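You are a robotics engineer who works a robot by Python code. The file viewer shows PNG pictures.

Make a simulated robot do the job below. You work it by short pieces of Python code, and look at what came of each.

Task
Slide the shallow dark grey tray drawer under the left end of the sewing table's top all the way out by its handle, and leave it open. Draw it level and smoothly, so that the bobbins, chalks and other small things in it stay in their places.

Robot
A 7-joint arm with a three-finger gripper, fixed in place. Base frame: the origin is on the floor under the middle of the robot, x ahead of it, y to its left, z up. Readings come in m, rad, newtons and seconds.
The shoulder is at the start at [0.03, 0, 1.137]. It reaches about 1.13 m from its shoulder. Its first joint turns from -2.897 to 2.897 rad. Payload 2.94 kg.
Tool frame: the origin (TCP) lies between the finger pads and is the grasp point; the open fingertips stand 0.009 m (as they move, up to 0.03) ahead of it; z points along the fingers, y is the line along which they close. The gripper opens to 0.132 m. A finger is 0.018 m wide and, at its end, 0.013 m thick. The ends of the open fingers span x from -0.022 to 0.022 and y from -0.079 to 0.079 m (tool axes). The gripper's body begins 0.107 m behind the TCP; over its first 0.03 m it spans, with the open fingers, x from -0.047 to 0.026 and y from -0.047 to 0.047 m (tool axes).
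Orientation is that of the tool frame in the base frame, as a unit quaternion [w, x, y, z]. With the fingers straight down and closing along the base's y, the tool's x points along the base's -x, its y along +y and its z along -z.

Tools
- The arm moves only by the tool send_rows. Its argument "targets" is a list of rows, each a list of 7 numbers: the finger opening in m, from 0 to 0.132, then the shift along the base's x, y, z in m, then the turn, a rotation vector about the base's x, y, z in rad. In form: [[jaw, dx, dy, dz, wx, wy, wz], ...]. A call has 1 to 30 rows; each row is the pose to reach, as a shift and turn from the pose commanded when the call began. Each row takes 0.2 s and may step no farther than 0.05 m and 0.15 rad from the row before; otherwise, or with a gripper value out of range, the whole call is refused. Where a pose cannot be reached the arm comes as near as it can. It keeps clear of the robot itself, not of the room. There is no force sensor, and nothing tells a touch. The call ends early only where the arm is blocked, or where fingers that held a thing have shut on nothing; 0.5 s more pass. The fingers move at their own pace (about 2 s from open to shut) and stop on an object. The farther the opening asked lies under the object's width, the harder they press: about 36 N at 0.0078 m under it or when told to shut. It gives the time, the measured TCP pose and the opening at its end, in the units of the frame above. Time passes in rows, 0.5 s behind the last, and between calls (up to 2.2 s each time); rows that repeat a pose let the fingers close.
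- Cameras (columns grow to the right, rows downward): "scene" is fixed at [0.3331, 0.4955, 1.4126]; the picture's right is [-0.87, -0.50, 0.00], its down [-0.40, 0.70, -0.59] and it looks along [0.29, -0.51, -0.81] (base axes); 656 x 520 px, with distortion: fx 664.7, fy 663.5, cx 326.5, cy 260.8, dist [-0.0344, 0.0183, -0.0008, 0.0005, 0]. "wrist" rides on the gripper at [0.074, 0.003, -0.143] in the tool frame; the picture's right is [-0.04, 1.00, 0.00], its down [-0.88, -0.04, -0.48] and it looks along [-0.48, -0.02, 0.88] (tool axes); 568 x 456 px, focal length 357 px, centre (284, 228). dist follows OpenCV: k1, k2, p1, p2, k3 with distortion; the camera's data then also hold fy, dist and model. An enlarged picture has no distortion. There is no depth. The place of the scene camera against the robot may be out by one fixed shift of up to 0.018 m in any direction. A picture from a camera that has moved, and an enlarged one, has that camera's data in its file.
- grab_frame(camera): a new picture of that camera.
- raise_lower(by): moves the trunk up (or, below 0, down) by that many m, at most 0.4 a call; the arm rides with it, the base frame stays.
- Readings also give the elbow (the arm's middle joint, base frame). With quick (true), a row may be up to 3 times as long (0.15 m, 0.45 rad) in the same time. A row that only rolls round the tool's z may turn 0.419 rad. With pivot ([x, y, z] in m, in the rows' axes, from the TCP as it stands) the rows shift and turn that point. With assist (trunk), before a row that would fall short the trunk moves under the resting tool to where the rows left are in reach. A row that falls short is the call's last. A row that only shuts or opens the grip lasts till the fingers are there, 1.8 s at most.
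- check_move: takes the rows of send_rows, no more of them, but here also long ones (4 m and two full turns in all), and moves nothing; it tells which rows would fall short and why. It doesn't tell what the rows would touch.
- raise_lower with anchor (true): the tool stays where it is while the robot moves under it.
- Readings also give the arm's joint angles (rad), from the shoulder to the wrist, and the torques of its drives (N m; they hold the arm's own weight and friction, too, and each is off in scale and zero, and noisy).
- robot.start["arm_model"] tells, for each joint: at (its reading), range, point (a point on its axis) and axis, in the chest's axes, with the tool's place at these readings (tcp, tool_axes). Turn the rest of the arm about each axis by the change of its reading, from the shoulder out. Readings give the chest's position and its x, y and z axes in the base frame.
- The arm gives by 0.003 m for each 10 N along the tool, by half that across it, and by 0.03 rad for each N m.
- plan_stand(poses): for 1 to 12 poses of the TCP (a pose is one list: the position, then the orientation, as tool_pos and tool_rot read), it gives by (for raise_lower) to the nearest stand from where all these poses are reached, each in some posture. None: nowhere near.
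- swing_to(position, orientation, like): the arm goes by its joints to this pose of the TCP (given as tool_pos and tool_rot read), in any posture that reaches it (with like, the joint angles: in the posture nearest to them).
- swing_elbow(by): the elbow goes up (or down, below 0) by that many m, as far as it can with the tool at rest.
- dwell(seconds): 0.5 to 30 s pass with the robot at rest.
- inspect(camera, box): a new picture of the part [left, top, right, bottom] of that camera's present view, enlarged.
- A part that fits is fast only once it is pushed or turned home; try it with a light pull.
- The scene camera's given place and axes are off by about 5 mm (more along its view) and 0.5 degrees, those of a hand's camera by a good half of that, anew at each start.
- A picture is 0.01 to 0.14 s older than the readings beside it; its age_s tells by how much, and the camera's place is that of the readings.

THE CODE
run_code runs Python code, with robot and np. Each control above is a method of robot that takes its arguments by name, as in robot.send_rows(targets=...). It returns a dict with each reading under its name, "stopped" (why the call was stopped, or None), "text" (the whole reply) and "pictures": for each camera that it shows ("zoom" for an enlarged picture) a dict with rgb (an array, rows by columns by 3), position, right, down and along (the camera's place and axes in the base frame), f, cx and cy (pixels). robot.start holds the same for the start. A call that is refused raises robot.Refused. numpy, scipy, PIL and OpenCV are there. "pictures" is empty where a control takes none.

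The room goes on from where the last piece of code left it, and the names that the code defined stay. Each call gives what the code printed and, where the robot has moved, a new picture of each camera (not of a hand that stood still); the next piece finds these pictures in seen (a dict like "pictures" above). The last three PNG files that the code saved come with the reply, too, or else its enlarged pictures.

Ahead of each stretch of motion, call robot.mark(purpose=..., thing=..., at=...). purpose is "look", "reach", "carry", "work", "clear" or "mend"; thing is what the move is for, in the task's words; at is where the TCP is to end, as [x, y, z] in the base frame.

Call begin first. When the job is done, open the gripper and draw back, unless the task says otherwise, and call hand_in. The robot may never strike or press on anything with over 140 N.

Request:
begin()

```text
The code runs in /workdir/runs/start0.
t: 0.0
tool_pos: [0.6737, 0.0492, 0.8591]
tool_rot: [-0.002, 0.0, 1.0, -0.002]
grip_width: 0.132
joint angles: [-0.075, 0.518, 0.538, 1.333, 0.0, 0.747, 0.077]
joint torques: [1.1, -30.26, -24.25, -12.24, -0.04, 0.05, -0.04]
elbow: [0.3525, 0.0226, 1.4048]
trunk travel left (down, up): [-0.2, 0.34]
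chest position: [0.0071, 0.001, 1.1351]
chest axes: [[1.0, -0.0002, -0.0057], [0.0002, 1.0, -0.0014], [0.0057, 0.0014, 1.0]]
at 0 s; pictures: scene, wrist
```

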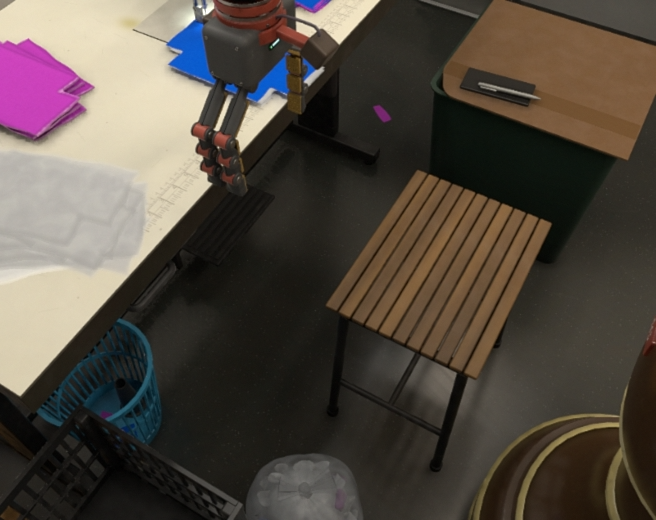

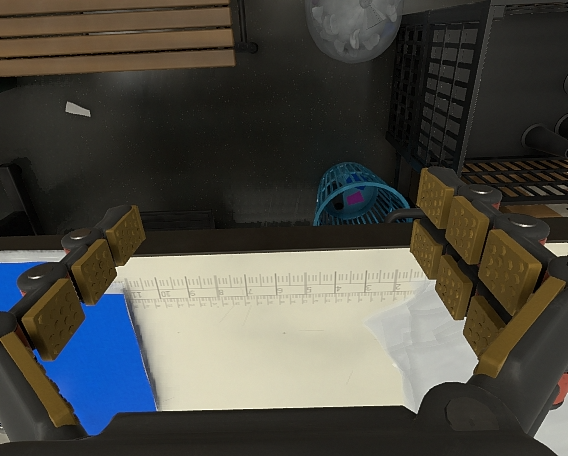

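```python
print(robot.start.keys())
for k,v in robot.start.items():
    if k not in('pictures','text'): print(k,v)
for k,v in robot.start['pictures'].items():
    print(k,{a:b for a,b in v.items() if a!='rgb'})
r=robot.inspect(camera='scene',box=[90,220,230,340])
print(r['text'])
z1=r['pictures']['zoom']
r=robot.inspect(camera='wrist',box=[350,170,470,270])
z2=r['pictures']['zoom']
print(r['text'])
```

```text
dict_keys(['stopped', 'text', 't', 'tool_pos', 'tool_rot', 'grip_width', 'joint angles', 'joint torques', 'elbow', 'trunk travel left (down, up)', 'chest position', 'chest axes', 'pictures', 'arm_model'])
stopped None
t 0.0
tool_pos [0.6737, 0.0492, 0.8591]
tool_rot [-0.002, 0.0, 1.0, -0.002]
grip_width 0.132
joint angles [-0.075, 0.518, 0.538, 1.333, 0.0, 0.747, 0.077]
joint torques [1.1, -30.26, -24.25, -12.24, -0.04, 0.05, -0.04]
elbow [0.3525, 0.0226, 1.4048]
trunk travel left (down, up) [-0.2, 0.34]
chest position [0.0071, 0.001, 1.1351]
chest axes [[1.0, -0.0002, -0.0057], [0.0002, 1.0, -0.0014], [0.0057, 0.0014, 1.0]]
arm_model {'at': [-0.07575, 0.51854, 0.53774, 1.33378, 0.0, 0.74665, 0.07592], 'range': [[-2.86234, 2.86234], [-1.46608, 2.05949], [-0.45379, 1.65806], [0.03491, 2.56563], [-2.86234, 2.86234], [-2.00713, 2.00713], [-3.00197, 3.00197]], 'point': [[0.0246, -0.0013, -0.1768], [0.0236, -0.0015, 0.0012], [0.133, 0.0066, 0.1961], [0.347, 0.0228, 0.2711], [0.4676, 0.032, 0.2036], [0.6598, 0.0468, -0.0004], [0.6606, 0.0469, -0.0704]], 'axis': [[0.0057, 0.0014, -1.0], [-0.0757, 0.9971, 0.0009], [-0.0757, 0.9971, 0.0009], [-0.0757, 0.9971, 0.0009], [0.6848, 0.0527, -0.7268], [-0.0758, 0.9971, 0.0009], [0.0104, 0.0017, -0.9999]], 'slides': [False, False, False, False, False, False, False], 'tcp': [0.6626, 0.0472, -0.2684], 'tool_axes': [[-0.9999, 0.0002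, -0.0104], [0.0001, 1.0, 0.0017], [0.0104, 0.0017, -0.9999]]}
scene {'position': array([0.3331, 0.4955, 1.4126]), 'right': array([-0.8673, -0.4977,  0.    ]), 'down': array([-0.4022,  0.7009, -0.5891]), 'along': array([ 0.2932, -0.5109, -0.8081]), 'f': 664.7, 'cx': 326.5, 'cy': 260.8, 'fy': 663.5, 'dist': array([-0.0344,  0.0183, -0.0008,  0.0005,  0.    ]), 'model': 'radial', 'age_s': 0.12}
wrist {'position': array([0.5994, 0.0512, 1.0011]), 'right': array([ 0.044,  0.999, -0.002]), 'down': array([ 0.879 , -0.0377,  0.4753]), 'along': array([ 0.4748, -0.0227, -0.8798]), 'f': 357.4, 'cx': 284.0, 'cy': 228.0, 'age_s': 0.125}
4.31 times; it has an f, cx and cy of its own
4.56 times; it has an f, cx and cy of its own
at 0 s; pictures: 002_zoom.png, 003_zoom.png
```

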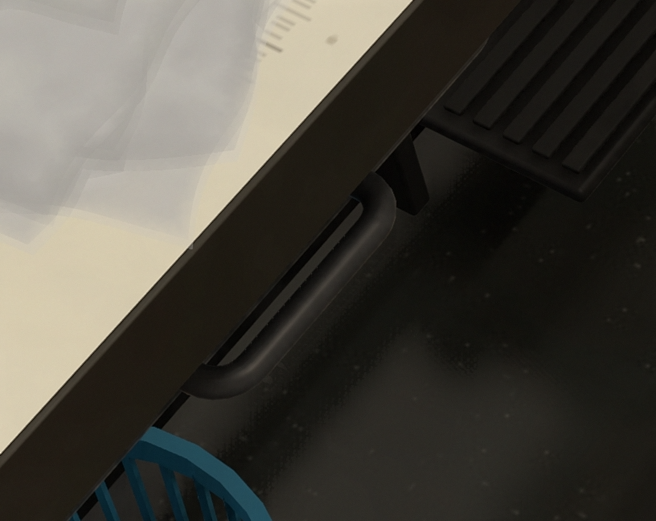

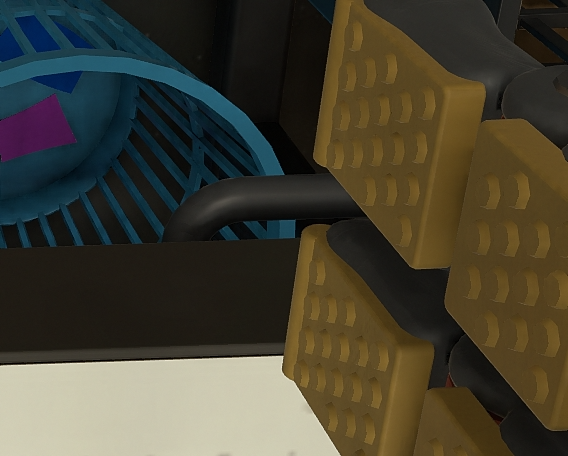

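```python
import cv2
from PIL import Image
from scipy.spatial.transform import Rotation as R
def ray(c,u,v):
    fy=c.get('fy',c['f'])
    if 'dist' in c and c['dist'] is not None:
        K=np.array([[c['f'],0,c['cx']],[0,fy,c['cy']],[0,0,1.]])
        x,y=cv2.undistortPoints(np.array([[[u,v]]],float),K,np.array(c['dist'],float))[0,0]
    else:
        x,y=(u-c['cx'])/c['f'],(v-c['cy'])/fy
    d=np.array(c['along'])+x*np.array(c['right'])+y*np.array(c['down'])
    return np.array(c['position']),d/np.linalg.norm(d)
def proj(c,p):
    d=np.array(p)-c['position']; z=d@c['along']; x=d@c['right']/z; y=d@c['down']/z
    if 'dist' in c:
        k1,k2,p1,p2,k3=c['dist']; r2=x*x+y*y; s=1+k1*r2+k2*r2*r2
        x,y=x*s+2*p1*x*y+p2*(r2+2*x*x),y*s+p1*(r2+2*y*y)+2*p2*x*y
    return np.array([c['cx']+c['f']*x,c['cy']+c.get('fy',c['f'])*y])
def tri(*rs):
    A=np.zeros((3,3));b=np.zeros(3)
    for o,d in rs:
        M=np.eye(3)-np.outer(d,d);A+=M;b+=M@o
    p=np.linalg.solve(A,b)
    return p,[round(float(np.linalg.norm(np.cross(p-o,d))),4) for o,d in rs]
def onz(r,z):
    o,d=r;return o+d*(z-o[2])/d[2]
S0=robot.start['pictures']['scene'];W0=robot.start['pictures']['wrist']
print({a:b for a,b in z1.items() if a!='rgb'})
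print('handle corner',tri(ray(z1,379,208),ray(z2,215,200)))
for z in [0.7,0.72,0.74,0.76,0.78,0.8]:
    print(z,[onz(ray(z1,*p),z).round(3) for p in [(0,454),(413,0)]],[onz(ray(W0,*p),z).round(3) for p in [(130,257),(410,248)]], onz(ray(S0,20,395),z).round(3))
def save(c,name,g=0.55,s=1):
    im=(255*(c['rgb']/255.)**g).astype(np.uint8)
    im=Image.fromarray(im)
    if s!=1: im=im.resize((int(im.width*s),int(im.height*s)),Image.LANCZOS)
    im.save(name)
save(S0,'s.png',s=2);save(W0,'w.png',s=2);save(z1,'z1.png',g=.45)
```

```text
{'position': array([0.3331, 0.4955, 1.4126]), 'right': array([-0.8673, -0.4977,  0.    ]), 'down': array([-0.4022,  0.7009, -0.5891]), 'along': array([ 0.2932, -0.5109, -0.8081]), 'f': 2865.9, 'cx': 1048.8, 'cy': 176.6, 'age_s': 0.12}
handle corner (array([0.76285531, 0.1527147 , 0.68953286]), [0.0056, 0.0056])
0.7 [array([0.804, 0.281, 0.7  ]), array([0.804, 0.086, 0.7  ])] [array([ 0.788, -0.112,  0.7  ]), array([0.79 , 0.167, 0.7  ])] [0.805 0.391 0.7  ]
0.72 [array([0.791, 0.287, 0.72 ]), array([0.791, 0.097, 0.72 ])] [array([ 0.776, -0.101,  0.72 ]), array([0.777, 0.159, 0.72 ])] [0.792 0.394 0.72 ]
0.74 [array([0.778, 0.293, 0.74 ]), array([0.778, 0.109, 0.74 ])] [array([ 0.763, -0.091,  0.74 ]), array([0.764, 0.151, 0.74 ])] [0.778 0.397 0.74 ]
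0.76 [array([0.764, 0.299, 0.76 ]), array([0.765, 0.12 , 0.76 ])] [array([ 0.751, -0.08 ,  0.76 ]), array([0.752, 0.144, 0.76 ])] [0.765 0.4   0.76 ]
0.78 [array([0.751, 0.305, 0.78 ]), array([0.751, 0.132, 0.78 ])] [array([ 0.738, -0.069,  0.78 ]), array([0.739, 0.136, 0.78 ])] [0.752 0.403 0.78 ]
0.8 [array([0.738, 0.311, 0.8  ]), array([0.738, 0.143, 0.8  ])] [array([ 0.726, -0.058,  0.8  ]), array([0.726, 0.128, 0.8  ])] [0.739 0.406 0.8  ]
at 0 s; pictures: s.png, w.png, z1.png
```

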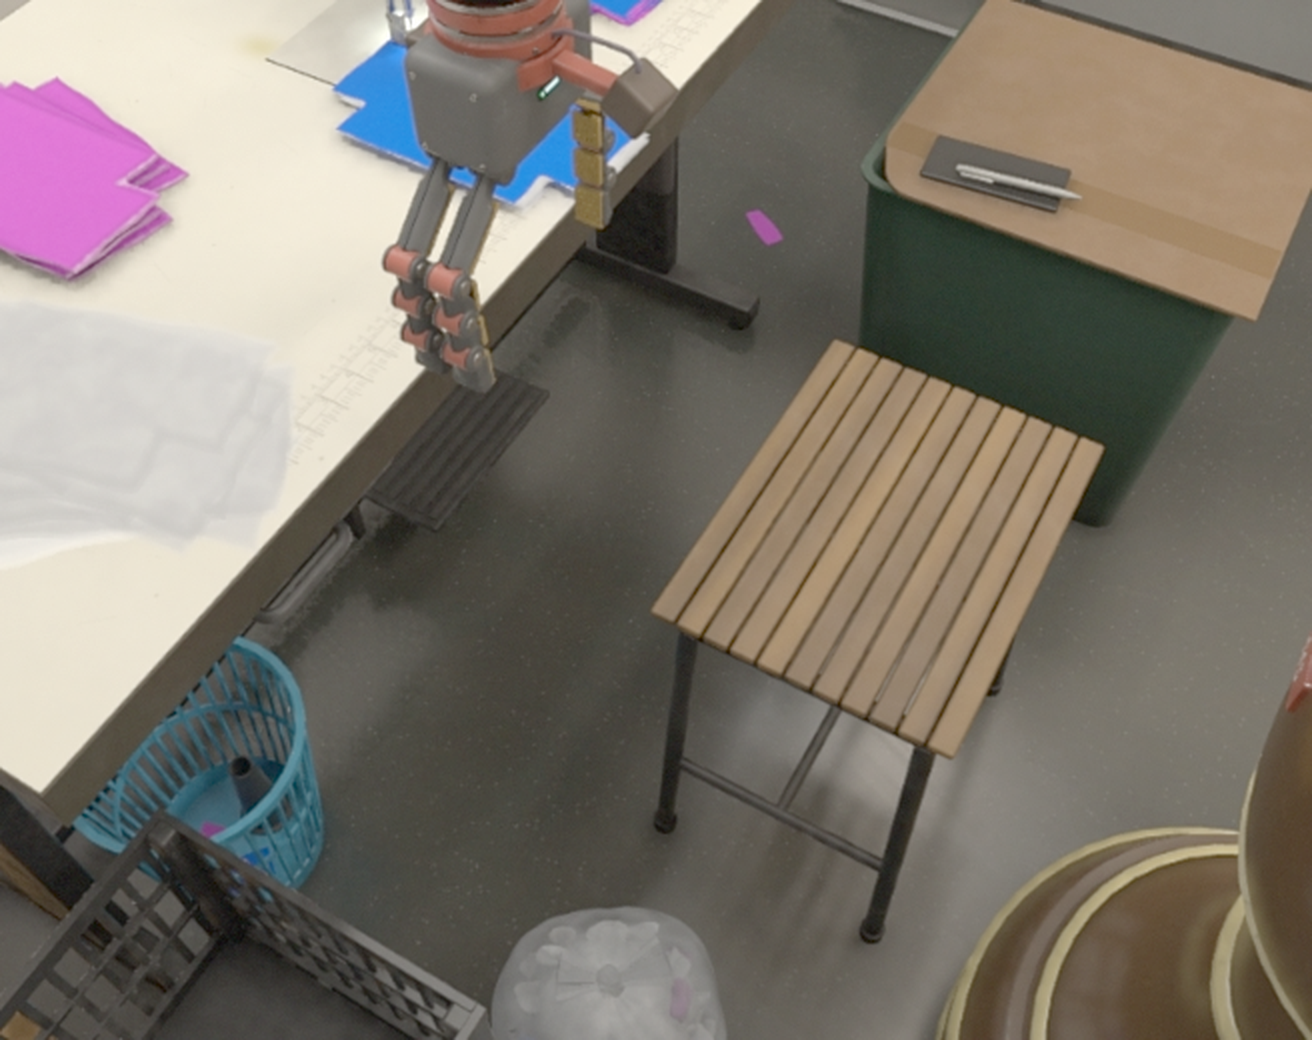

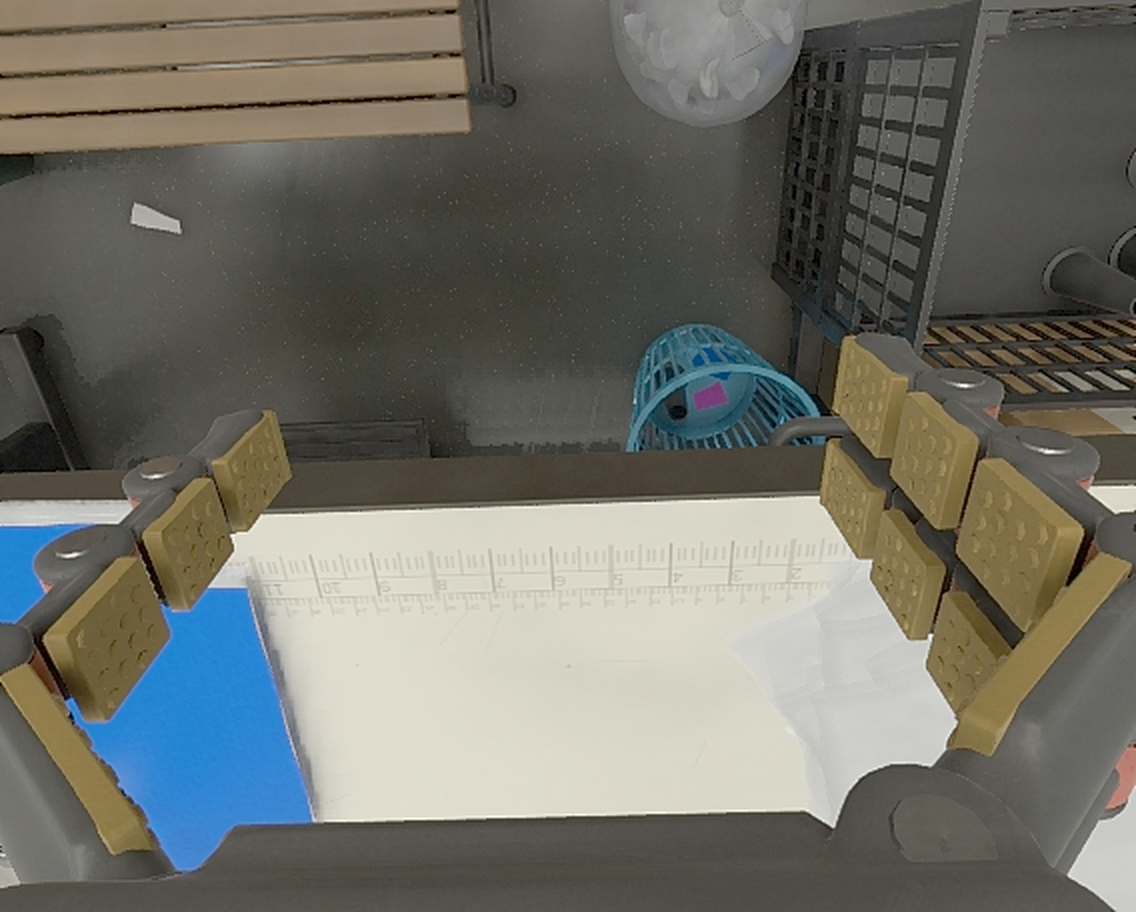

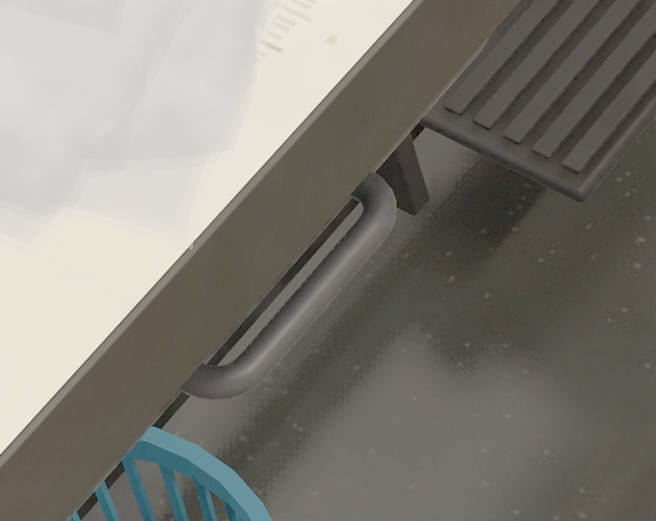

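```python
def zoom(cam,box,name=None,g=0.7):
    z=robot.inspect(camera=cam,box=box)['pictures']['zoom']
    if name: save(z,name,g)
    return z
za=zoom('scene',[120,70,320,230],'a.png',1.0)
zb=zoom('wrist',[300,230,460,360],'b.png',1.0)
zc=zoom('wrist',[80,190,240,320],'c.png',1.0)
```

```text
at 0 s; pictures: a.png, b.png, c.png
```

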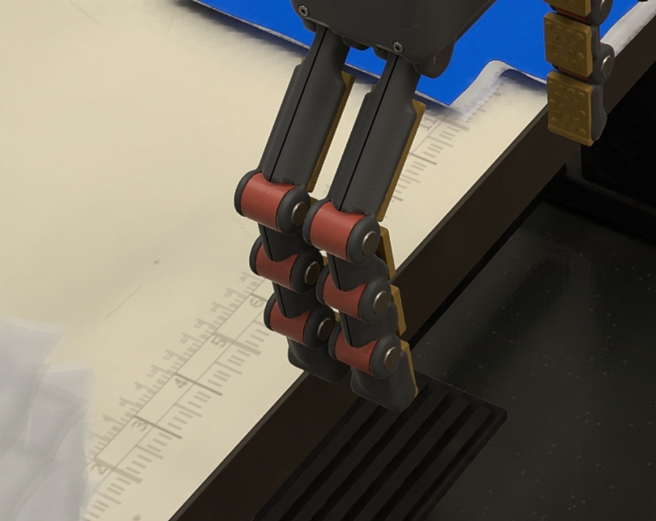

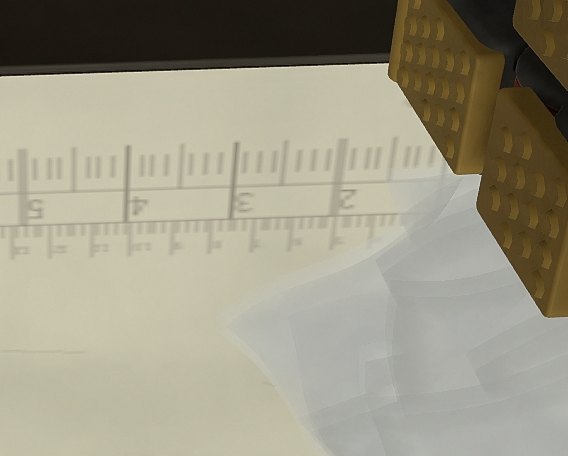

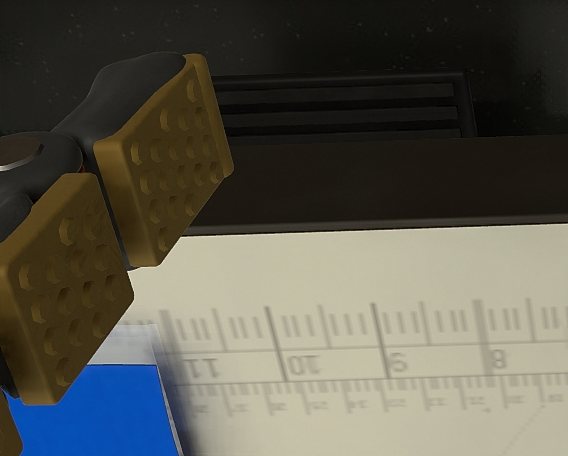

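```python
for z in [0.72,0.74,0.75,0.76,0.78]:
    a=onz(ray(zb,343,139),z);b=onz(ray(zc,268,307),z)
    print(z,np.linalg.norm(a-b)/8, np.linalg.norm(onz(ray(za,182,437),z)-onz(ray(za,221,393),z)))
print('mark3',tri(ray(za,182,437),ray(zb,237,142)))
print('mark4',tri(ray(za,221,393),ray(zb,128,146)))
print('mark10',tri(ray(za,435,163),ray(zc,268,307)))
print('blue',tri(ray(za,449,107),ray(zc,157,365)))
print('spot',tri(ray(za,157,262),ray(W0,284,333)))
print('stool',tri(ray(S0,326.5,305),ray(W0,235,65.5)))
print('stoolfoot',tri(ray(S0,332.5,411),ray(W0,252,47.5)))
print('pedal',tri(ray(za,507,411),ray(zc,466,72)))
print('pedal2',tri(ray(z1,582,200),ray(zc,466,72)))
print('crate corner',tri(ray(S0,81,407),ray(W0,462,163)))
for p in [(326.5,305),(418,170),(551,223),(476,379)]: print(onz(ray(S0,*p),0.45).round(3))
# fingers
Rt=R.from_quat(np.roll(robot.start['tool_rot'],-1)).as_matrix();pt=np.array(robot.start['tool_pos'])
for q in [(0.009,-0.066,0.009),(-0.009,-0.066,0.009),(0.022,0.066,0.009),(0.022,0.079,0.009)]:
    print(q,proj(za,pt+Rt@q),proj(W0,pt+Rt@q))
```

```text
0.72 0.02901362348547686 0.02850273352065649
0.74 0.02694933152635364 0.027679668735191305
0.75 0.025917185546792024 0.027268136342458827
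0.76 0.024885039567230417 0.026856603949726294
0.78 0.022820747608107195 0.02603353916426117
mark3 (array([0.77314628, 0.10943889, 0.76855015]), [0.006, 0.006])
mark4 (array([0.77230481, 0.0843507 , 0.77031472]), [0.0063, 0.0063])
mark10 (array([ 0.75693086, -0.0504528 ,  0.79220726]), [0.0068, 0.0068])
blue (array([ 0.76493003, -0.07367244,  0.80057341]), [0.0072, 0.0072])
spot (array([0.84104805, 0.0388483 , 0.76752844]), [0.0075, 0.0075])
stool (array([ 0.63087828, -0.01885007,  0.47153929]), [0.0022, 0.0022])
stoolfoot (array([ 0.62177106, -0.03131315,  0.01828573]), [0.0015, 0.0015])
pedal (array([ 0.73058873, -0.02521347,  0.69237402]), [0.0123, 0.0123])
pedal2 (array([ 0.99170772, -0.15407792,  0.16755597]), [0.0016, 0.0016])
crate corner (array([0.81179661, 0.32184436, 0.49117702]), [0.0344, 0.0344])
[ 0.636 -0.032  0.45 ]
[ 0.636 -0.398  0.45 ]
[ 0.361 -0.399  0.45 ]
[ 0.36  -0.029  0.45 ]
(0.009, -0.066, 0.009) [587.97604708 194.76872395] [143.75167554 202.68572003]
(-0.009, -0.066, 0.009) [547.58153258 178.66275491] [152.33150429 236.41934479]
(0.022, 0.066, 0.009) [422.34234315 437.6882962 ] [435.99905374 163.25784494]
(0.022, 0.079, 0.009) [401.20153002 462.73106235] [465.97293691 161.97565491]
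at 0 s; pictures: none, as the robot has not moved
```

```python
def Rq(q): return R.from_quat(np.roll(q,-1))
def qR(r): return np.roll(r.as_quat(),1)
R0=Rq(robot.start['tool_rot']);p0=np.array(robot.start['tool_pos'])
def ori(side,pitch,yaw=0):
    M=np.array([[0,side,0],[0,0,side],[1,0,0]],float).T
    return R.from_euler('z',yaw,degrees=True)*R.from_euler('y',pitch,degrees=True)*R.from_matrix(M)
for side in (1,-1):
  for pitch in (0,15,25):
    Rg=ori(side,pitch); w=(Rg*R0.inv()).as_rotvec()
    rows=[[0.04,*(np.array([x,0.21,0.68])-p0),*w] for x in (0.65,0.745,0.6,0.5,0.45,0.4,0.35)]
    r=robot.check_move(targets=rows)
    print(side,pitch,r['text'])
print(r.keys())
for z in (0.3,0.4,0.5):
    print(z,onz(ray(S0,81,407),z).round(3),onz(ray(S0,243,505),z).round(3),onz(ray(W0,462,163),z).round(3),onz(ray(W0,490,0),z).round(3))
```

```text
1 0 would fall short: row 1, 2, 3, 4, 5, 6, 7 (row 1: joint 3, 5 at its end (1 is at the shoulder); short by 0.092 m and 0.803 rad; another posture of the arm reaches the last pose; with assist the robot looks for a place from which the rows are in reach)
1 15 would fall short: row 1, 2, 3, 4, 5, 6, 7 (row 1: joint 3, 5 at its end (1 is at the shoulder); short by 0.088 m and 0.716 rad; another posture of the arm reaches the last pose; with assist the robot looks for a place from which the rows are in reach)
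1 25 would fall short: row 1, 2, 3, 4, 5, 6, 7 (row 1: joint 3, 5 at its end (1 is at the shoulder); short by 0.086 m and 0.663 rad; another posture of the arm reaches the last pose; with assist the robot looks for a place from which the rows are in reach)
-1 0 every row is in reach
-1 15 every row is in reach
-1 25 every row is in reach
dict_keys(['stopped', 'text', 'every row is in reach', 'pictures'])
0.3 [0.957 0.294 0.3  ] [0.608 0.291 0.3  ] [0.844 0.4   0.3  ] [0.564 0.393 0.3  ]
0.4 [0.901 0.312 0.4  ] [0.584 0.309 0.4  ] [0.809 0.351 0.4  ] [0.569 0.344 0.4  ]
0.5 [0.845 0.33  0.5  ] [0.559 0.328 0.5  ] [0.774 0.301 0.5  ] [0.574 0.295 0.5  ]
at 0 s; pictures: scene, wrist
```

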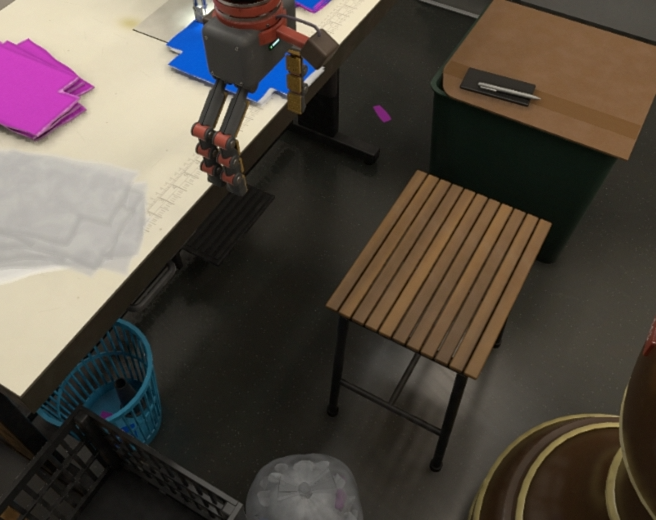

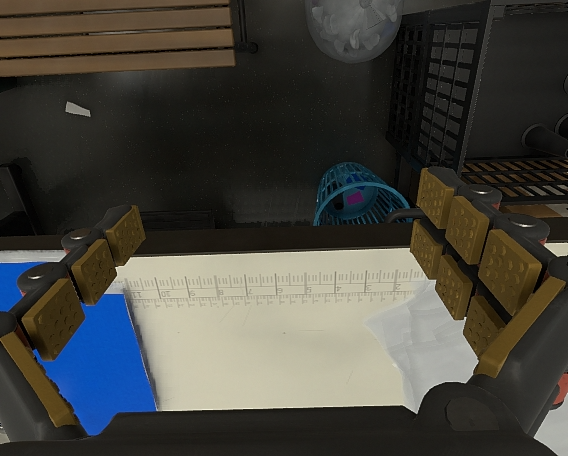

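```python
am=robot.start['arm_model'];cp=np.array(robot.start['chest position']);CA=np.array(robot.start['chest axes']).T
def fk(q,dz=0):
    Rm=np.eye(3);t=np.zeros(3);pts=[]
    for i in range(7):
        a=np.array(am['axis'][i]);p=np.array(am['point'][i])
        pts.append(cp+[0,0,dz]+CA@(Rm@p+t))
        Ri=R.from_rotvec(a/np.linalg.norm(a)*(q[i]-am['at'][i])).as_matrix()
        t=Rm@(p-Ri@p)+t;Rm=Rm@Ri
    return cp+[0,0,dz]+CA@(Rm@am['tcp']+t),R.from_matrix(CA@Rm@np.array(am['tool_axes']).T),pts
from scipy.optimize import least_squares
lo,hi=np.array(am['range']).T
def ik(p,Rg,q0,dz=0):
    def f(q):
        a,b,_=fk(q,dz);return np.r_[(a-p)*10,(b*Rg.inv()).as_rotvec()*3,(q-q0)*0.05]
    s=least_squares(f,np.clip(q0,lo+1e-4,hi-1e-4),bounds=(lo,hi));return s.x,np.linalg.norm(s.fun[:6])
q0=np.array(robot.start['joint angles'])
print(fk(q0)[0])
np.set_printoptions(precision=3,suppress=True,linewidth=160)
for pitch in (0,10):
    Rg=ori(-1,pitch);w=(Rg*R0.inv()).as_rotvec();pg=np.array([0.66,0.21,0.685]);q=q0
    for s in np.linspace(0,1,11):
        q,e=ik(p0+s*(pg-p0),R.from_rotvec(s*w)*R0,q);print(round(s,2),q,round(e,3),fk(q)[2][5])
    for x in (0.7,0.745,0.7,0.65,0.6,0.55,0.5,0.45,0.4,0.35):
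        q,e=ik(np.array([x,0.21,0.68]),Rg,q);print(x,q,round(e,3),fk(q)[2][5],fk(q)[2][3])
```

```text
[0.66856878 0.04724017 0.86330913]
0.0 [-0.079  0.543  0.53   1.31  -0.005  0.764  0.083] 0.0 [0.675 0.05  1.127]
0.1 [-0.158  0.489  0.606  1.361 -0.243  0.594  0.232] 0.001 [0.639 0.097 1.106]
0.2 [-0.238  0.416  0.76   1.343 -0.604  0.485  0.513] 0.002 [0.601 0.138 1.077]
0.3 [-0.314  0.313  1.018  1.223 -1.021  0.474  0.844] 0.002 [0.562 0.172 1.041]
0.4 [-0.386  0.241  1.263  1.08  -1.387  0.534  1.118] 0.002 [0.524 0.2   0.998]
0.5 [-0.448  0.231  1.439  0.958 -1.686  0.637  1.317] 0.001 [0.489 0.22  0.951]
0.6 [-0.499  0.285  1.549  0.856 -1.924  0.772  1.448] 0.001 [0.457 0.232 0.899]
0.7 [-0.535  0.391  1.607  0.759 -2.115  0.925  1.517] 0.0 [0.43  0.236 0.845]
0.8 [-0.553  0.536  1.625  0.661 -2.28   1.084  1.535] 0.0 [0.41  0.233 0.791]
0.9 [-0.55   0.708  1.607  0.561 -2.437  1.237  1.512] 0.0 [0.397 0.224 0.737]
1.0 [-0.528  0.892  1.558  0.463 -2.602  1.374  1.455] 0.0 [0.392 0.21  0.685]
0.7 [-0.483  0.972  1.47   0.412 -2.641  1.318  1.435] 0.0 [0.432 0.21  0.68 ] [0.293 0.137 1.064]
0.745 [-0.441  1.049  1.372  0.363 -2.675  1.249  1.413] 0.0 [0.477 0.21  0.68 ] [0.311 0.132 1.052]
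0.7 [-0.483  0.973  1.468  0.415 -2.641  1.319  1.435] 0.0 [0.432 0.21  0.68 ] [0.294 0.138 1.064]
0.65 [-0.54   0.9    1.562  0.47  -2.592  1.392  1.462] 0.0 [0.382 0.21  0.68 ] [0.274 0.145 1.075]
0.6 [-0.61   0.839  1.645  0.521 -2.527  1.459  1.492] 0.0 [0.332 0.21  0.68 ] [0.252 0.154 1.083]
0.55 [-0.698  0.806  1.658  0.635 -2.444  1.539  1.544] 0.0 [0.282 0.21  0.68 ] [0.237 0.172 1.091]
0.5 [-0.808  0.793  1.658  0.738 -2.333  1.604  1.605] 0.0 [0.232 0.21  0.68 ] [0.217 0.194 1.094]
0.45 [-0.948  0.791  1.658  0.817 -2.19   1.644  1.673] 0.0 [0.182 0.21  0.68 ] [0.188 0.218 1.095]
0.4 [-1.122  0.796  1.658  0.874 -2.012  1.651  1.739] 0.0 [0.132 0.21  0.68 ] [0.148 0.242 1.093]
0.35 [-1.332  0.803  1.658  0.907 -1.804  1.624  1.791] 0.001 [0.082 0.21  0.68 ] [0.094 0.261 1.092]
0.0 [-0.079  0.543  0.53   1.31  -0.005  0.764  0.083] 0.0 [0.675 0.05  1.127]
0.1 [-0.152  0.497  0.596  1.358 -0.212  0.606  0.192] 0.001 [0.643 0.093 1.107]
0.2 [-0.225  0.441  0.716  1.358 -0.521  0.489  0.411] 0.001 [0.608 0.131 1.08 ]
0.3 [-0.295  0.35   0.939  1.266 -0.906  0.45   0.703] 0.002 [0.572 0.164 1.048]
0.4 [-0.36   0.263  1.19   1.124 -1.269  0.479  0.966] 0.002 [0.537 0.19  1.01 ]
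0.5 [-0.419  0.222  1.395  0.99  -1.579  0.548  1.168] 0.001 [0.503 0.209 0.968]
0.6 [-0.468  0.236  1.539  0.877 -1.842  0.646  1.316] 0.001 [0.471 0.222 0.923]
0.7 [-0.505  0.301  1.627  0.779 -2.061  0.767  1.41 ] 0.001 [0.444 0.228 0.876]
0.8 [-0.527  0.413  1.658  0.704 -2.251  0.904  1.461] 0.0 [0.422 0.227 0.827]
0.9 [-0.534  0.552  1.658  0.625 -2.419  1.044  1.466] 0.0 [0.406 0.221 0.779]
1.0 [-0.523  0.707  1.64   0.535 -2.579  1.174  1.431] 0.0 [0.396 0.21  0.732]
0.7 [-0.479  0.795  1.555  0.477 -2.613  1.12   1.411] 0.0 [0.436 0.21  0.727] [0.288 0.133 1.106]
0.745 [-0.438  0.879  1.458  0.422 -2.641  1.054  1.388] 0.0 [0.481 0.21  0.727] [0.306 0.128 1.094]
0.7 [-0.479  0.795  1.552  0.481 -2.613  1.121  1.412] 0.0 [0.436 0.21  0.727] [0.288 0.133 1.106]
0.65 [-0.535  0.713  1.644  0.545 -2.571  1.192  1.44 ] 0.0 [0.386 0.21  0.727] [0.267 0.14  1.118]
0.6 [-0.604  0.663  1.658  0.682 -2.519  1.283  1.489] 0.0 [0.336 0.21  0.727] [0.255 0.154 1.13 ]
0.55 [-0.69   0.635  1.658  0.808 -2.447  1.365  1.545] 0.0 [0.286 0.21  0.727] [0.241 0.173 1.137]
0.5 [-0.798  0.622  1.658  0.911 -2.349  1.43   1.606] 0.0 [0.236 0.21  0.727] [0.221 0.195 1.141]
0.45 [-0.935  0.62   1.658  0.99  -2.221  1.473  1.673] 0.0 [0.186 0.21  0.727] [0.193 0.219 1.141]
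0.4 [-1.107  0.626  1.658  1.048 -2.057  1.484  1.741] 0.0 [0.136 0.21  0.727] [0.153 0.243 1.14 ]
0.35 [-1.314  0.633  1.658  1.084 -1.861  1.46   1.798] 0.001 [0.086 0.21  0.727] [0.1   0.263 1.138]
at 0 s; pictures: none, as the robot has not moved
```

```python
a=onz(ray(z1,379,208),0.69);b=onz(ray(z1,232,381),0.69);print(a,b,onz(ray(z2,215,200),0.68))
yc=(a[1]+b[1])/2+0.01;print(yc)
cmd_p=p0.copy();cmd_R=R0
def prof(n,ramp=0.3):
    t=(np.arange(n)+0.5)/n
    v=np.sin(np.pi/2*np.clip(np.minimum(t,1-t)/ramp,0,1))
    return np.cumsum(v)/v.sum()
def rows_to(p,Rg,j0,j1,n,ramp=0.3):
    w=(Rg*cmd_R.inv()).as_rotvec();d=np.array(p)-cmd_p
    return [[float(x) for x in (j0+(j1-j0)*s,*(d*s),*(w*s))] for s in prof(n,ramp)]
Rg=ori(-1,0);pg=np.array([0.665,yc,0.682])
rows=rows_to(pg,Rg,0.132,0.04,21)
c=robot.check_move(targets=rows);print(c['text'])
if 'every row' in c['text']:
    robot.mark(purpose='reach',thing='handle of the tray drawer',at=[float(x) for x in pg])
    r=robot.send_rows(targets=rows);print(r['text']);cmd_p=pg;cmd_R=Rg
```

```text
[0.769 0.152 0.69 ] [0.768 0.224 0.69 ] [0.761 0.154 0.68 ]
0.19828564429316
every row is in reach
t: 5.2
tool_pos: [0.6617, 0.1969, 0.6831]
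tool_rot: [0.499, -0.502, 0.502, -0.497]
grip_width: 0.0401
joint angles: [-0.494, 0.883, 1.478, 0.611, -2.644, 1.421, 1.497]
joint torques: [1.19, -26.29, -13.63, -7.72, -0.46, 2.41, -0.01]
elbow: [0.2928, 0.1406, 1.0874]
joints allow a turn about the tool's z of: [1.571, -4.538]
trunk travel left (down, up): [-0.2, 0.34]
chest position: [0.0057, 0.0023, 1.1318]
chest axes: [[1.0, 0.0, -0.0045], [0.0, 1.0, -0.0028], [0.0045, 0.0028, 1.0]]
at 5 s; pictures: scene, wrist
```

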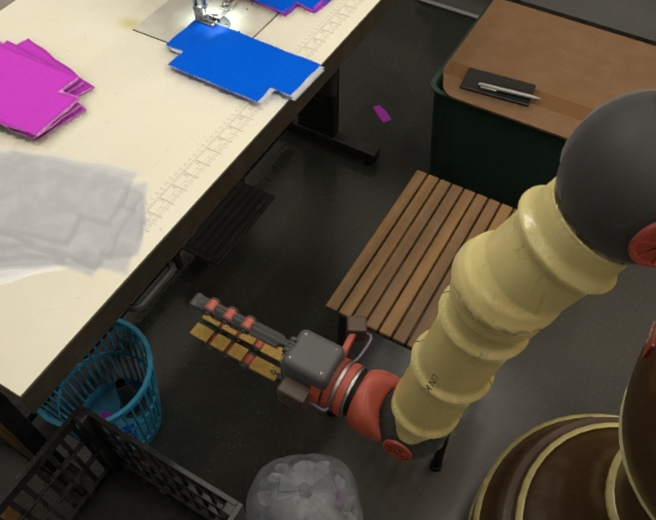

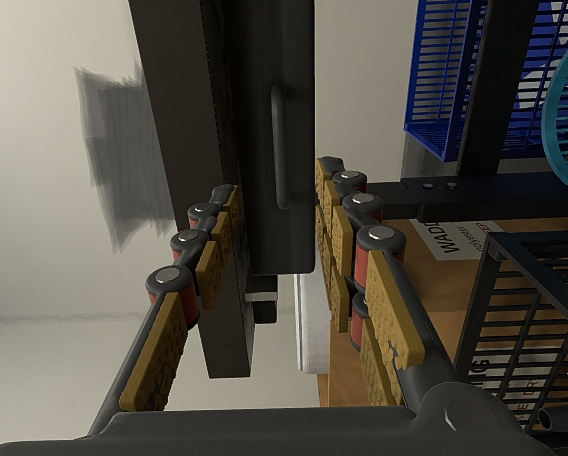

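```python
W1=seen['wrist'];S1=seen['scene'];r1=r
zd=zoom('wrist',[180,65,380,225],'a.png',0.5)
ze=zoom('scene',[110,240,290,385],'b.png',0.6)
save(W1,'c.png',0.55,2)
print({a:b for a,b in zd.items() if a!='rgb'})
```

```text
{'position': array([0.519, 0.122, 0.68 ]), 'right': array([-0.008,  0.045, -0.999]), 'down': array([-0.478,  0.877,  0.044]), 'along': array([0.878, 0.478, 0.015]), 'f': 1014.9, 'cx': 295.4, 'cy': 463.7, 'age_s': 0.117}
at 5 s; pictures: a.png, b.png, c.png
```

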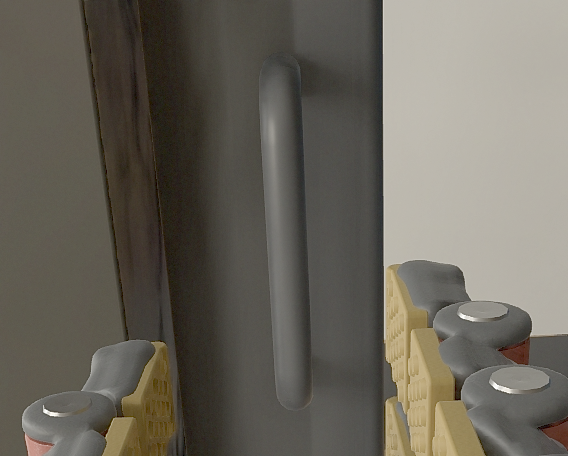

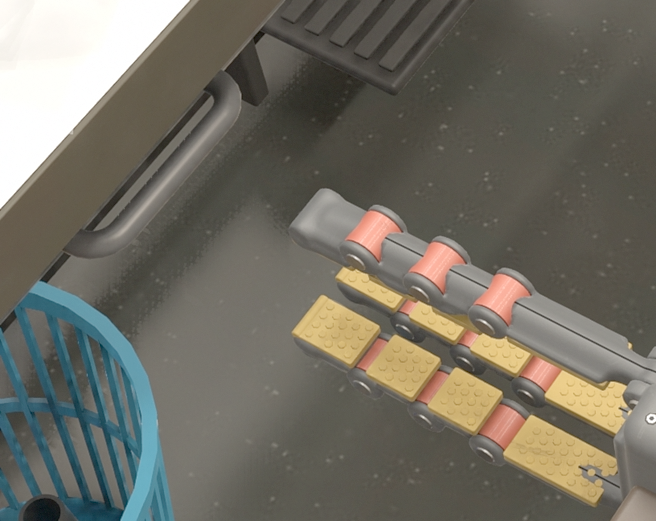

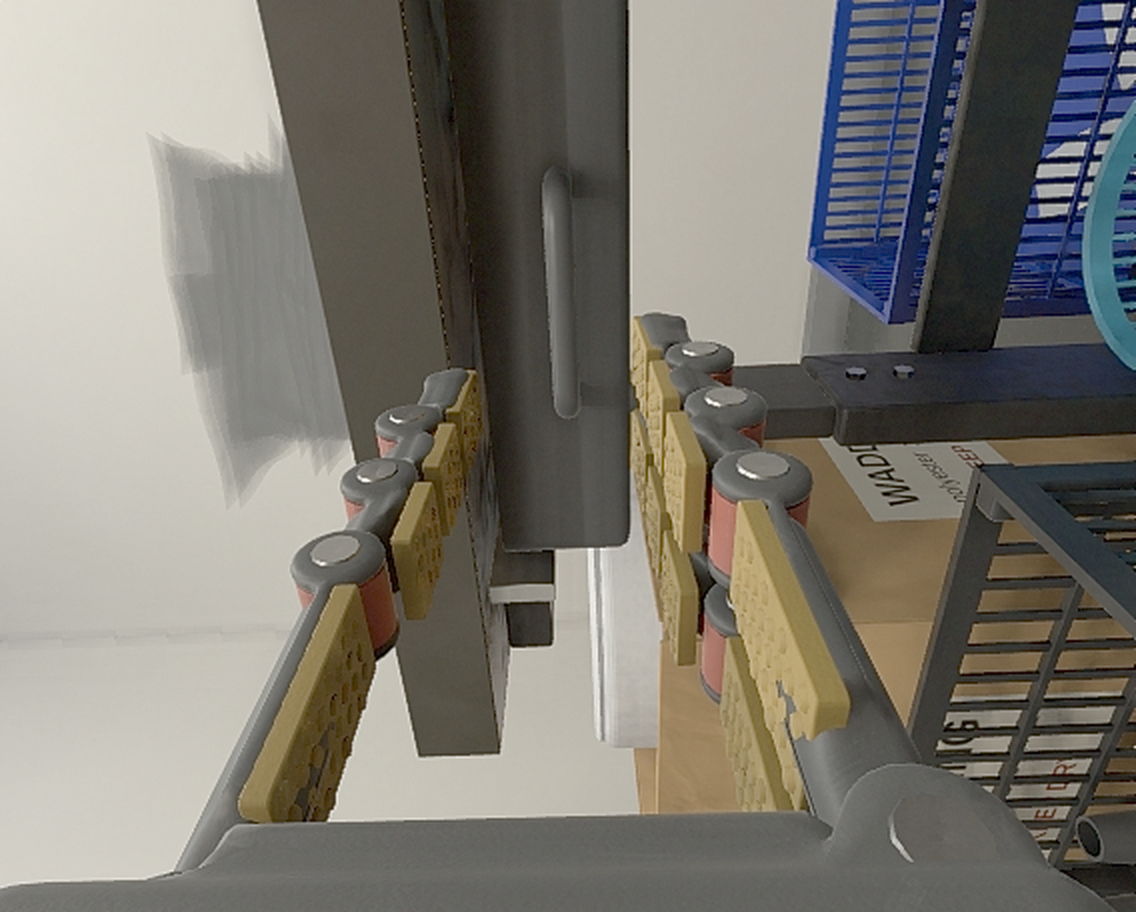

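```python
def xz(ra,rb):
    A=np.array([[ra[1][0],-rb[1][0]],[ra[1][2],-rb[1][2]]]);t=np.linalg.solve(A,(rb[0]-ra[0])[[0,2]])
    return ra[0]+t[0]*ra[1],rb[0]+t[1]*rb[1]
np.set_printoptions(precision=4)
print('bar',xz(ray(z2,300,197),ray(zd,287,260)))
print('table top edge',xz(ray(zb,380,66),ray(W1,152,115)))
print('table low edge',xz(ray(z2,200,241),ray(zd,103,170)))
def onx(r,x):
    o,d=r;return o+d*(x-o[0])/d[0]
xb=xz(ray(z2,300,197),ray(zd,287,260))[0][0]
print('ends',onx(ray(zd,280,55),xb+0.025),onx(ray(zd,294,410),xb+0.005),'dia',onx(ray(zd,268,260),xb)-onx(ray(zd,307,260),xb))
# scene shift from fingertip pads
Rt=Rq(r1['tool_rot']);pt=np.array(r1['tool_pos'])
def intool(r,ax,val):
    o=Rt.inv().apply(r[0]-pt);d=Rt.inv().apply(r[1]);return o+d*(val-o[ax])/d[ax]
print('tip lower (wrist)',intool(ray(zd,388,266),0,0.022),'upper',intool(ray(zd,165,343),0,0.009))
print('tip lower (scene)',intool(ray(ze,292,332),1,0.02),intool(ray(ze,322,295),1,0.02),intool(ray(ze,352,365),1,0.02))
print('drawer front bottom',[onx(ray(zd,383,200),x) for x in(0.78,0.79)], 'left end',[onx(ray(W1,285,274),x) for x in (0.78,0.79)])
sh=np.array([-0.008,0.012,-0.008])
o,d=ray(z1,290,281)
print('dark line',xz((o+sh,d),ray(zd,383,200)))
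o,d=ray(z1,320,288)
print('bar scene',xz((o+sh,d),ray(zd,287,260)))
zf=zoom('wrist',[235,70,335,150],'a.png',0.45)
zg=zoom('wrist',[225,230,345,335],'b.png',0.45)
```

```text
bar (array([0.7599, 0.1716, 0.6831]), array([0.7599, 0.1965, 0.6831]))
table top edge (array([0.7507, 0.1407, 0.7626]), array([0.7507, 0.1632, 0.7626]))
table low edge (array([0.7485, 0.1386, 0.7227]), array([0.7485, 0.1705, 0.7227]))
ends [0.7849 0.1527 0.6826] [0.7649 0.2393 0.6833] dia [ 0.     -0.0005  0.0095]
tip lower (wrist) [0.022  0.0178 0.0228] upper [ 0.009  -0.0214  0.025 ]
tip lower (scene) [-0.013   0.02    0.0399] [0.005  0.02   0.0397] [-0.0134  0.02    0.0129]
drawer front bottom [array([0.78  , 0.1881, 0.658 ]), array([0.79  , 0.1906, 0.6571])] left end [array([0.78  , 0.3108, 0.6852]), array([0.79  , 0.318 , 0.6854])]
dark line (array([0.7826, 0.1892, 0.6578]), array([0.7826, 0.1887, 0.6578]))
bar scene (array([0.7576, 0.1974, 0.6831]), array([0.7576, 0.1958, 0.6831]))
at 5 s; pictures: a.png, b.png
```

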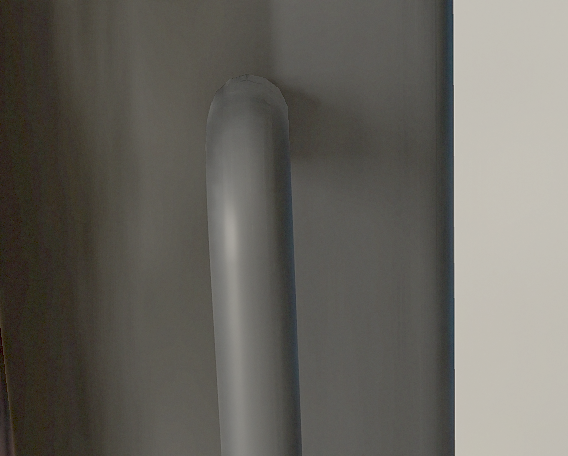

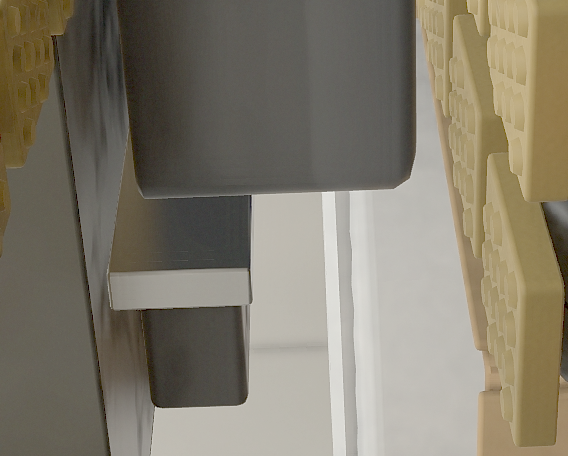

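```python
pg=cmd_p+np.array([0.7445-0.6617,-0.0005,-0.0015])
rows=rows_to(pg,cmd_R,0.04,0.028,7,0.45)
for i,rw in enumerate(rows): rw[0]=0.028
robot.mark(purpose='reach',thing='handle of the tray drawer',at=[0.745,0.196,0.682])
r=robot.send_rows(targets=rows);print(r['text']);cmd_p=pg;r2=r
zh=zoom('wrist',[205,110,365,270],'a.png',0.55)
zi=zoom('scene',[100,235,240,345],'b.png',0.6)
```

```text
t: 6.9
tool_pos: [0.7447, 0.1989, 0.6811]
tool_rot: [-0.499, 0.502, -0.502, 0.497]
grip_width: 0.0283
joint angles: [-0.415, 1.012, 1.314, 0.517, -2.71, 1.299, 1.452]
joint torques: [1.36, -30.32, -16.0, -9.15, -0.51, 2.3, -0.03]
elbow: [0.3252, 0.13, 1.0696]
joints allow a turn about the tool's z of: [1.571, -4.538]
trunk travel left (down, up): [-0.2, 0.34]
chest position: [0.0062, 0.0027, 1.1322]
chest axes: [[1.0, 0.0, -0.0053], [0.0, 1.0, -0.0028], [0.0053, 0.0028, 1.0]]
at 7 s; pictures: scene, wrist, a.png, b.png
```

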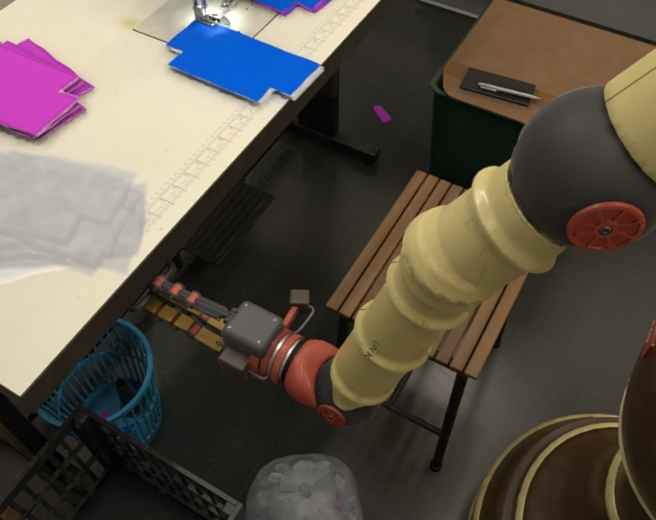

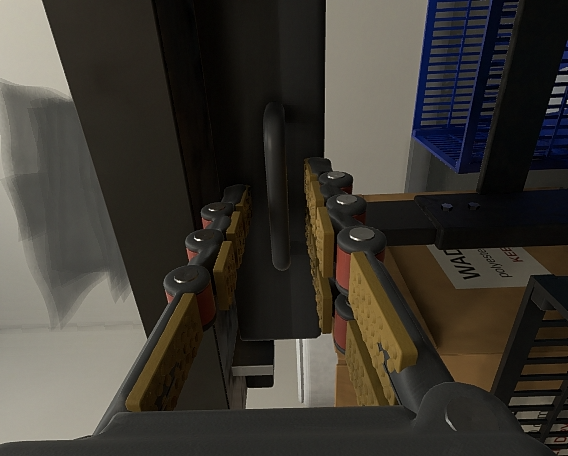

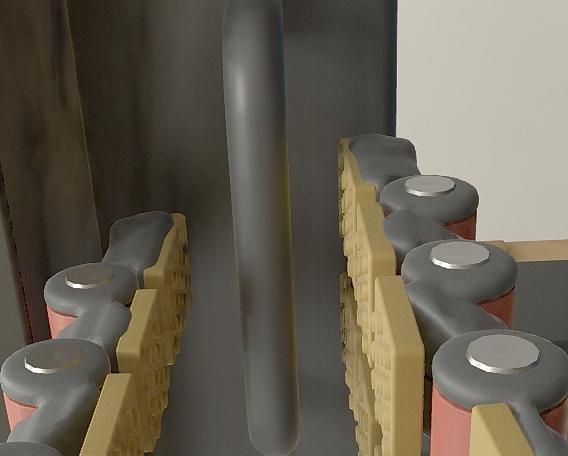

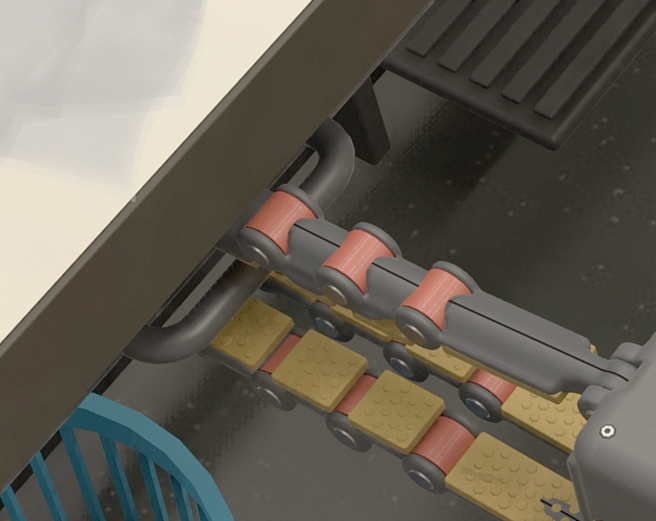

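```python
print('far end',tri(ray(zd,294,409),ray(seen['wrist'],281,269.5)),'near end',tri(ray(zd,280,55),ray(seen['wrist'],274,102)))
robot.mark(purpose='reach',thing='handle of the tray drawer',at=[0.745,0.198,0.681])
r=robot.send_rows(targets=[[0.0,0,0,0,0,0,0]]);print(r['text']);r3=r
zj=zoom('wrist',[205,90,365,280],'a.png',0.55)
zk=zoom('scene',[100,235,240,345],'b.png',0.6)
```

```text
far end (array([0.7658, 0.2394, 0.6842]), [0.0009, 0.0009]) near end (array([0.7643, 0.15  , 0.6831]), [0.0008, 0.0008])
t: 8.6
tool_pos: [0.7458, 0.1982, 0.6802]
tool_rot: [0.498, -0.502, 0.502, -0.498]
grip_width: 0.0096
joint angles: [-0.414, 1.011, 1.316, 0.518, -2.712, 1.297, 1.452]
joint torques: [0.05, -31.89, -18.67, -10.42, -0.38, 3.2, -0.02]
elbow: [0.3268, 0.1331, 1.0662]
joints allow a turn about the tool's z of: [1.571, -4.538]
trunk travel left (down, up): [-0.2, 0.34]
chest position: [0.0065, 0.0027, 1.1321]
chest axes: [[1.0, 0.0, -0.0055], [0.0, 1.0, -0.0029], [0.0055, 0.0029, 1.0]]
at 9 s; pictures: scene, wrist, a.png, b.png
```

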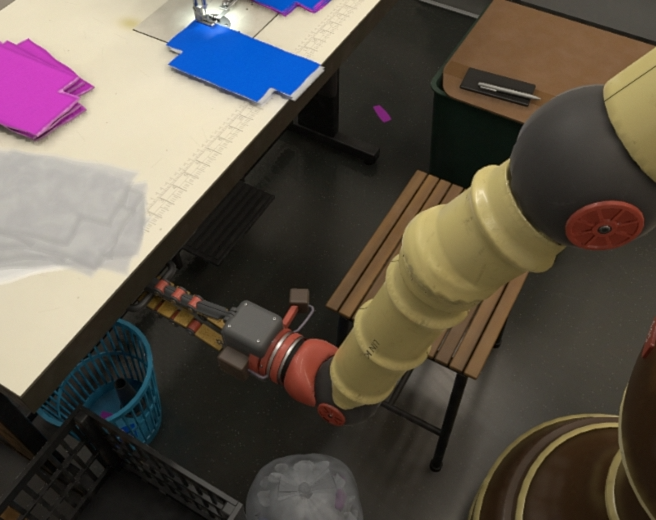

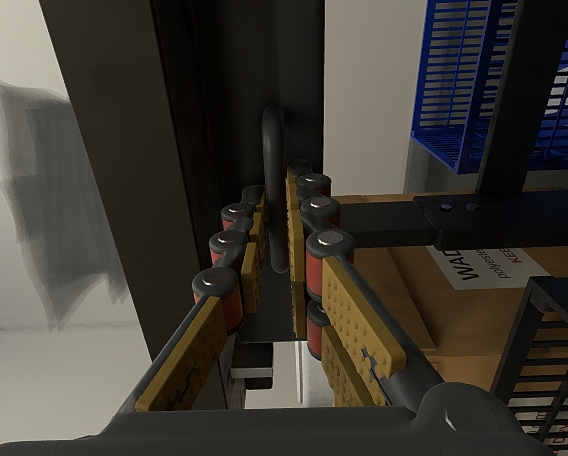

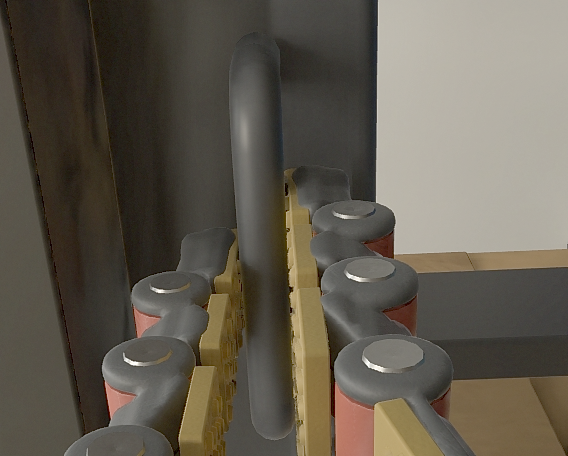

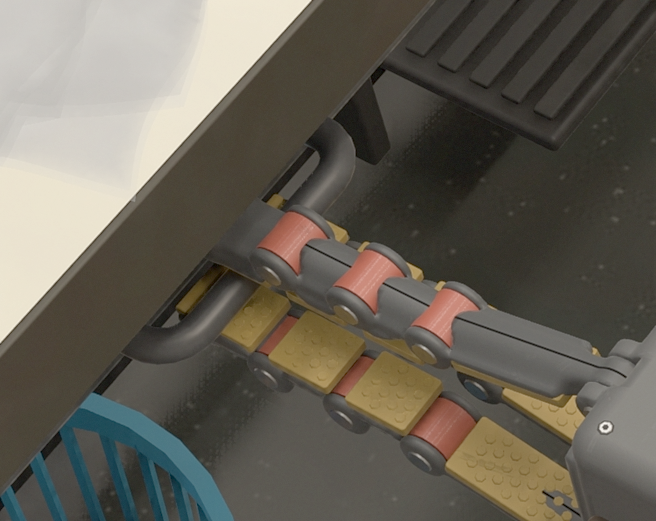

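```python
grip_p=cmd_p.copy()
def wrench(r,ref):
    q=np.array(r['joint angles']);J=np.zeros((6,7));a,b,_=fk(q)
    for i in range(7):
        dq=q.copy();dq[i]+=1e-5;a2,b2,_=fk(dq);J[:3,i]=(a2-a)/1e-5;J[3:,i]=(b2*b.inv()).as_rotvec()/1e-5
    dt=np.array(r['joint torques'])-np.array(ref['joint torques'])
    w=np.array([1,1,1,1.5,4,4,4.])
    A=np.vstack([J.T*w[:,None],np.c_[np.zeros((3,3)),np.eye(3)*1.0]])
    return np.linalg.lstsq(A,np.r_[dt*w,0,0,0],rcond=None)[0]
print(wrench(r3,r2))
pg=cmd_p+np.array([-0.16,0,0])
rows=rows_to(pg,cmd_R,0,0,20,0.3)
c=robot.check_move(targets=rows);print(c['text'])
if 'every row' in c['text']:
    robot.mark(purpose='work',thing='tray drawer, by its handle',at=[0.585,0.198,0.681])
    r=robot.send_rows(targets=rows);print(r['text']);cmd_p=pg;r4=r
    zl=zoom('scene',[60,190,380,450],'b.png',0.6)
```

```text
[-0.1519  2.3445  2.0218  0.0243 -0.3125 -0.7852]
every row is in reach
t: 12.9
tool_pos: [0.5872, 0.1964, 0.6805]
tool_rot: [0.497, -0.503, 0.503, -0.497]
grip_width: 0.0096
joint angles: [-0.6, 0.848, 1.517, 0.754, -2.539, 1.545, 1.562]
joint torques: [0.96, -30.84, -16.15, -8.93, -0.9, 6.06, -0.09]
elbow: [0.2722, 0.1694, 1.0995]
joints allow a turn about the tool's z of: [1.396, -4.712]
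trunk travel left (down, up): [-0.2, 0.34]
chest position: [0.0059, 0.0033, 1.1382]
chest axes: [[1.0, -0.0001, -0.0056], [0.0001, 1.0, -0.0034], [0.0056, 0.0034, 1.0]]
at 13 s; pictures: scene, wrist, b.png
```

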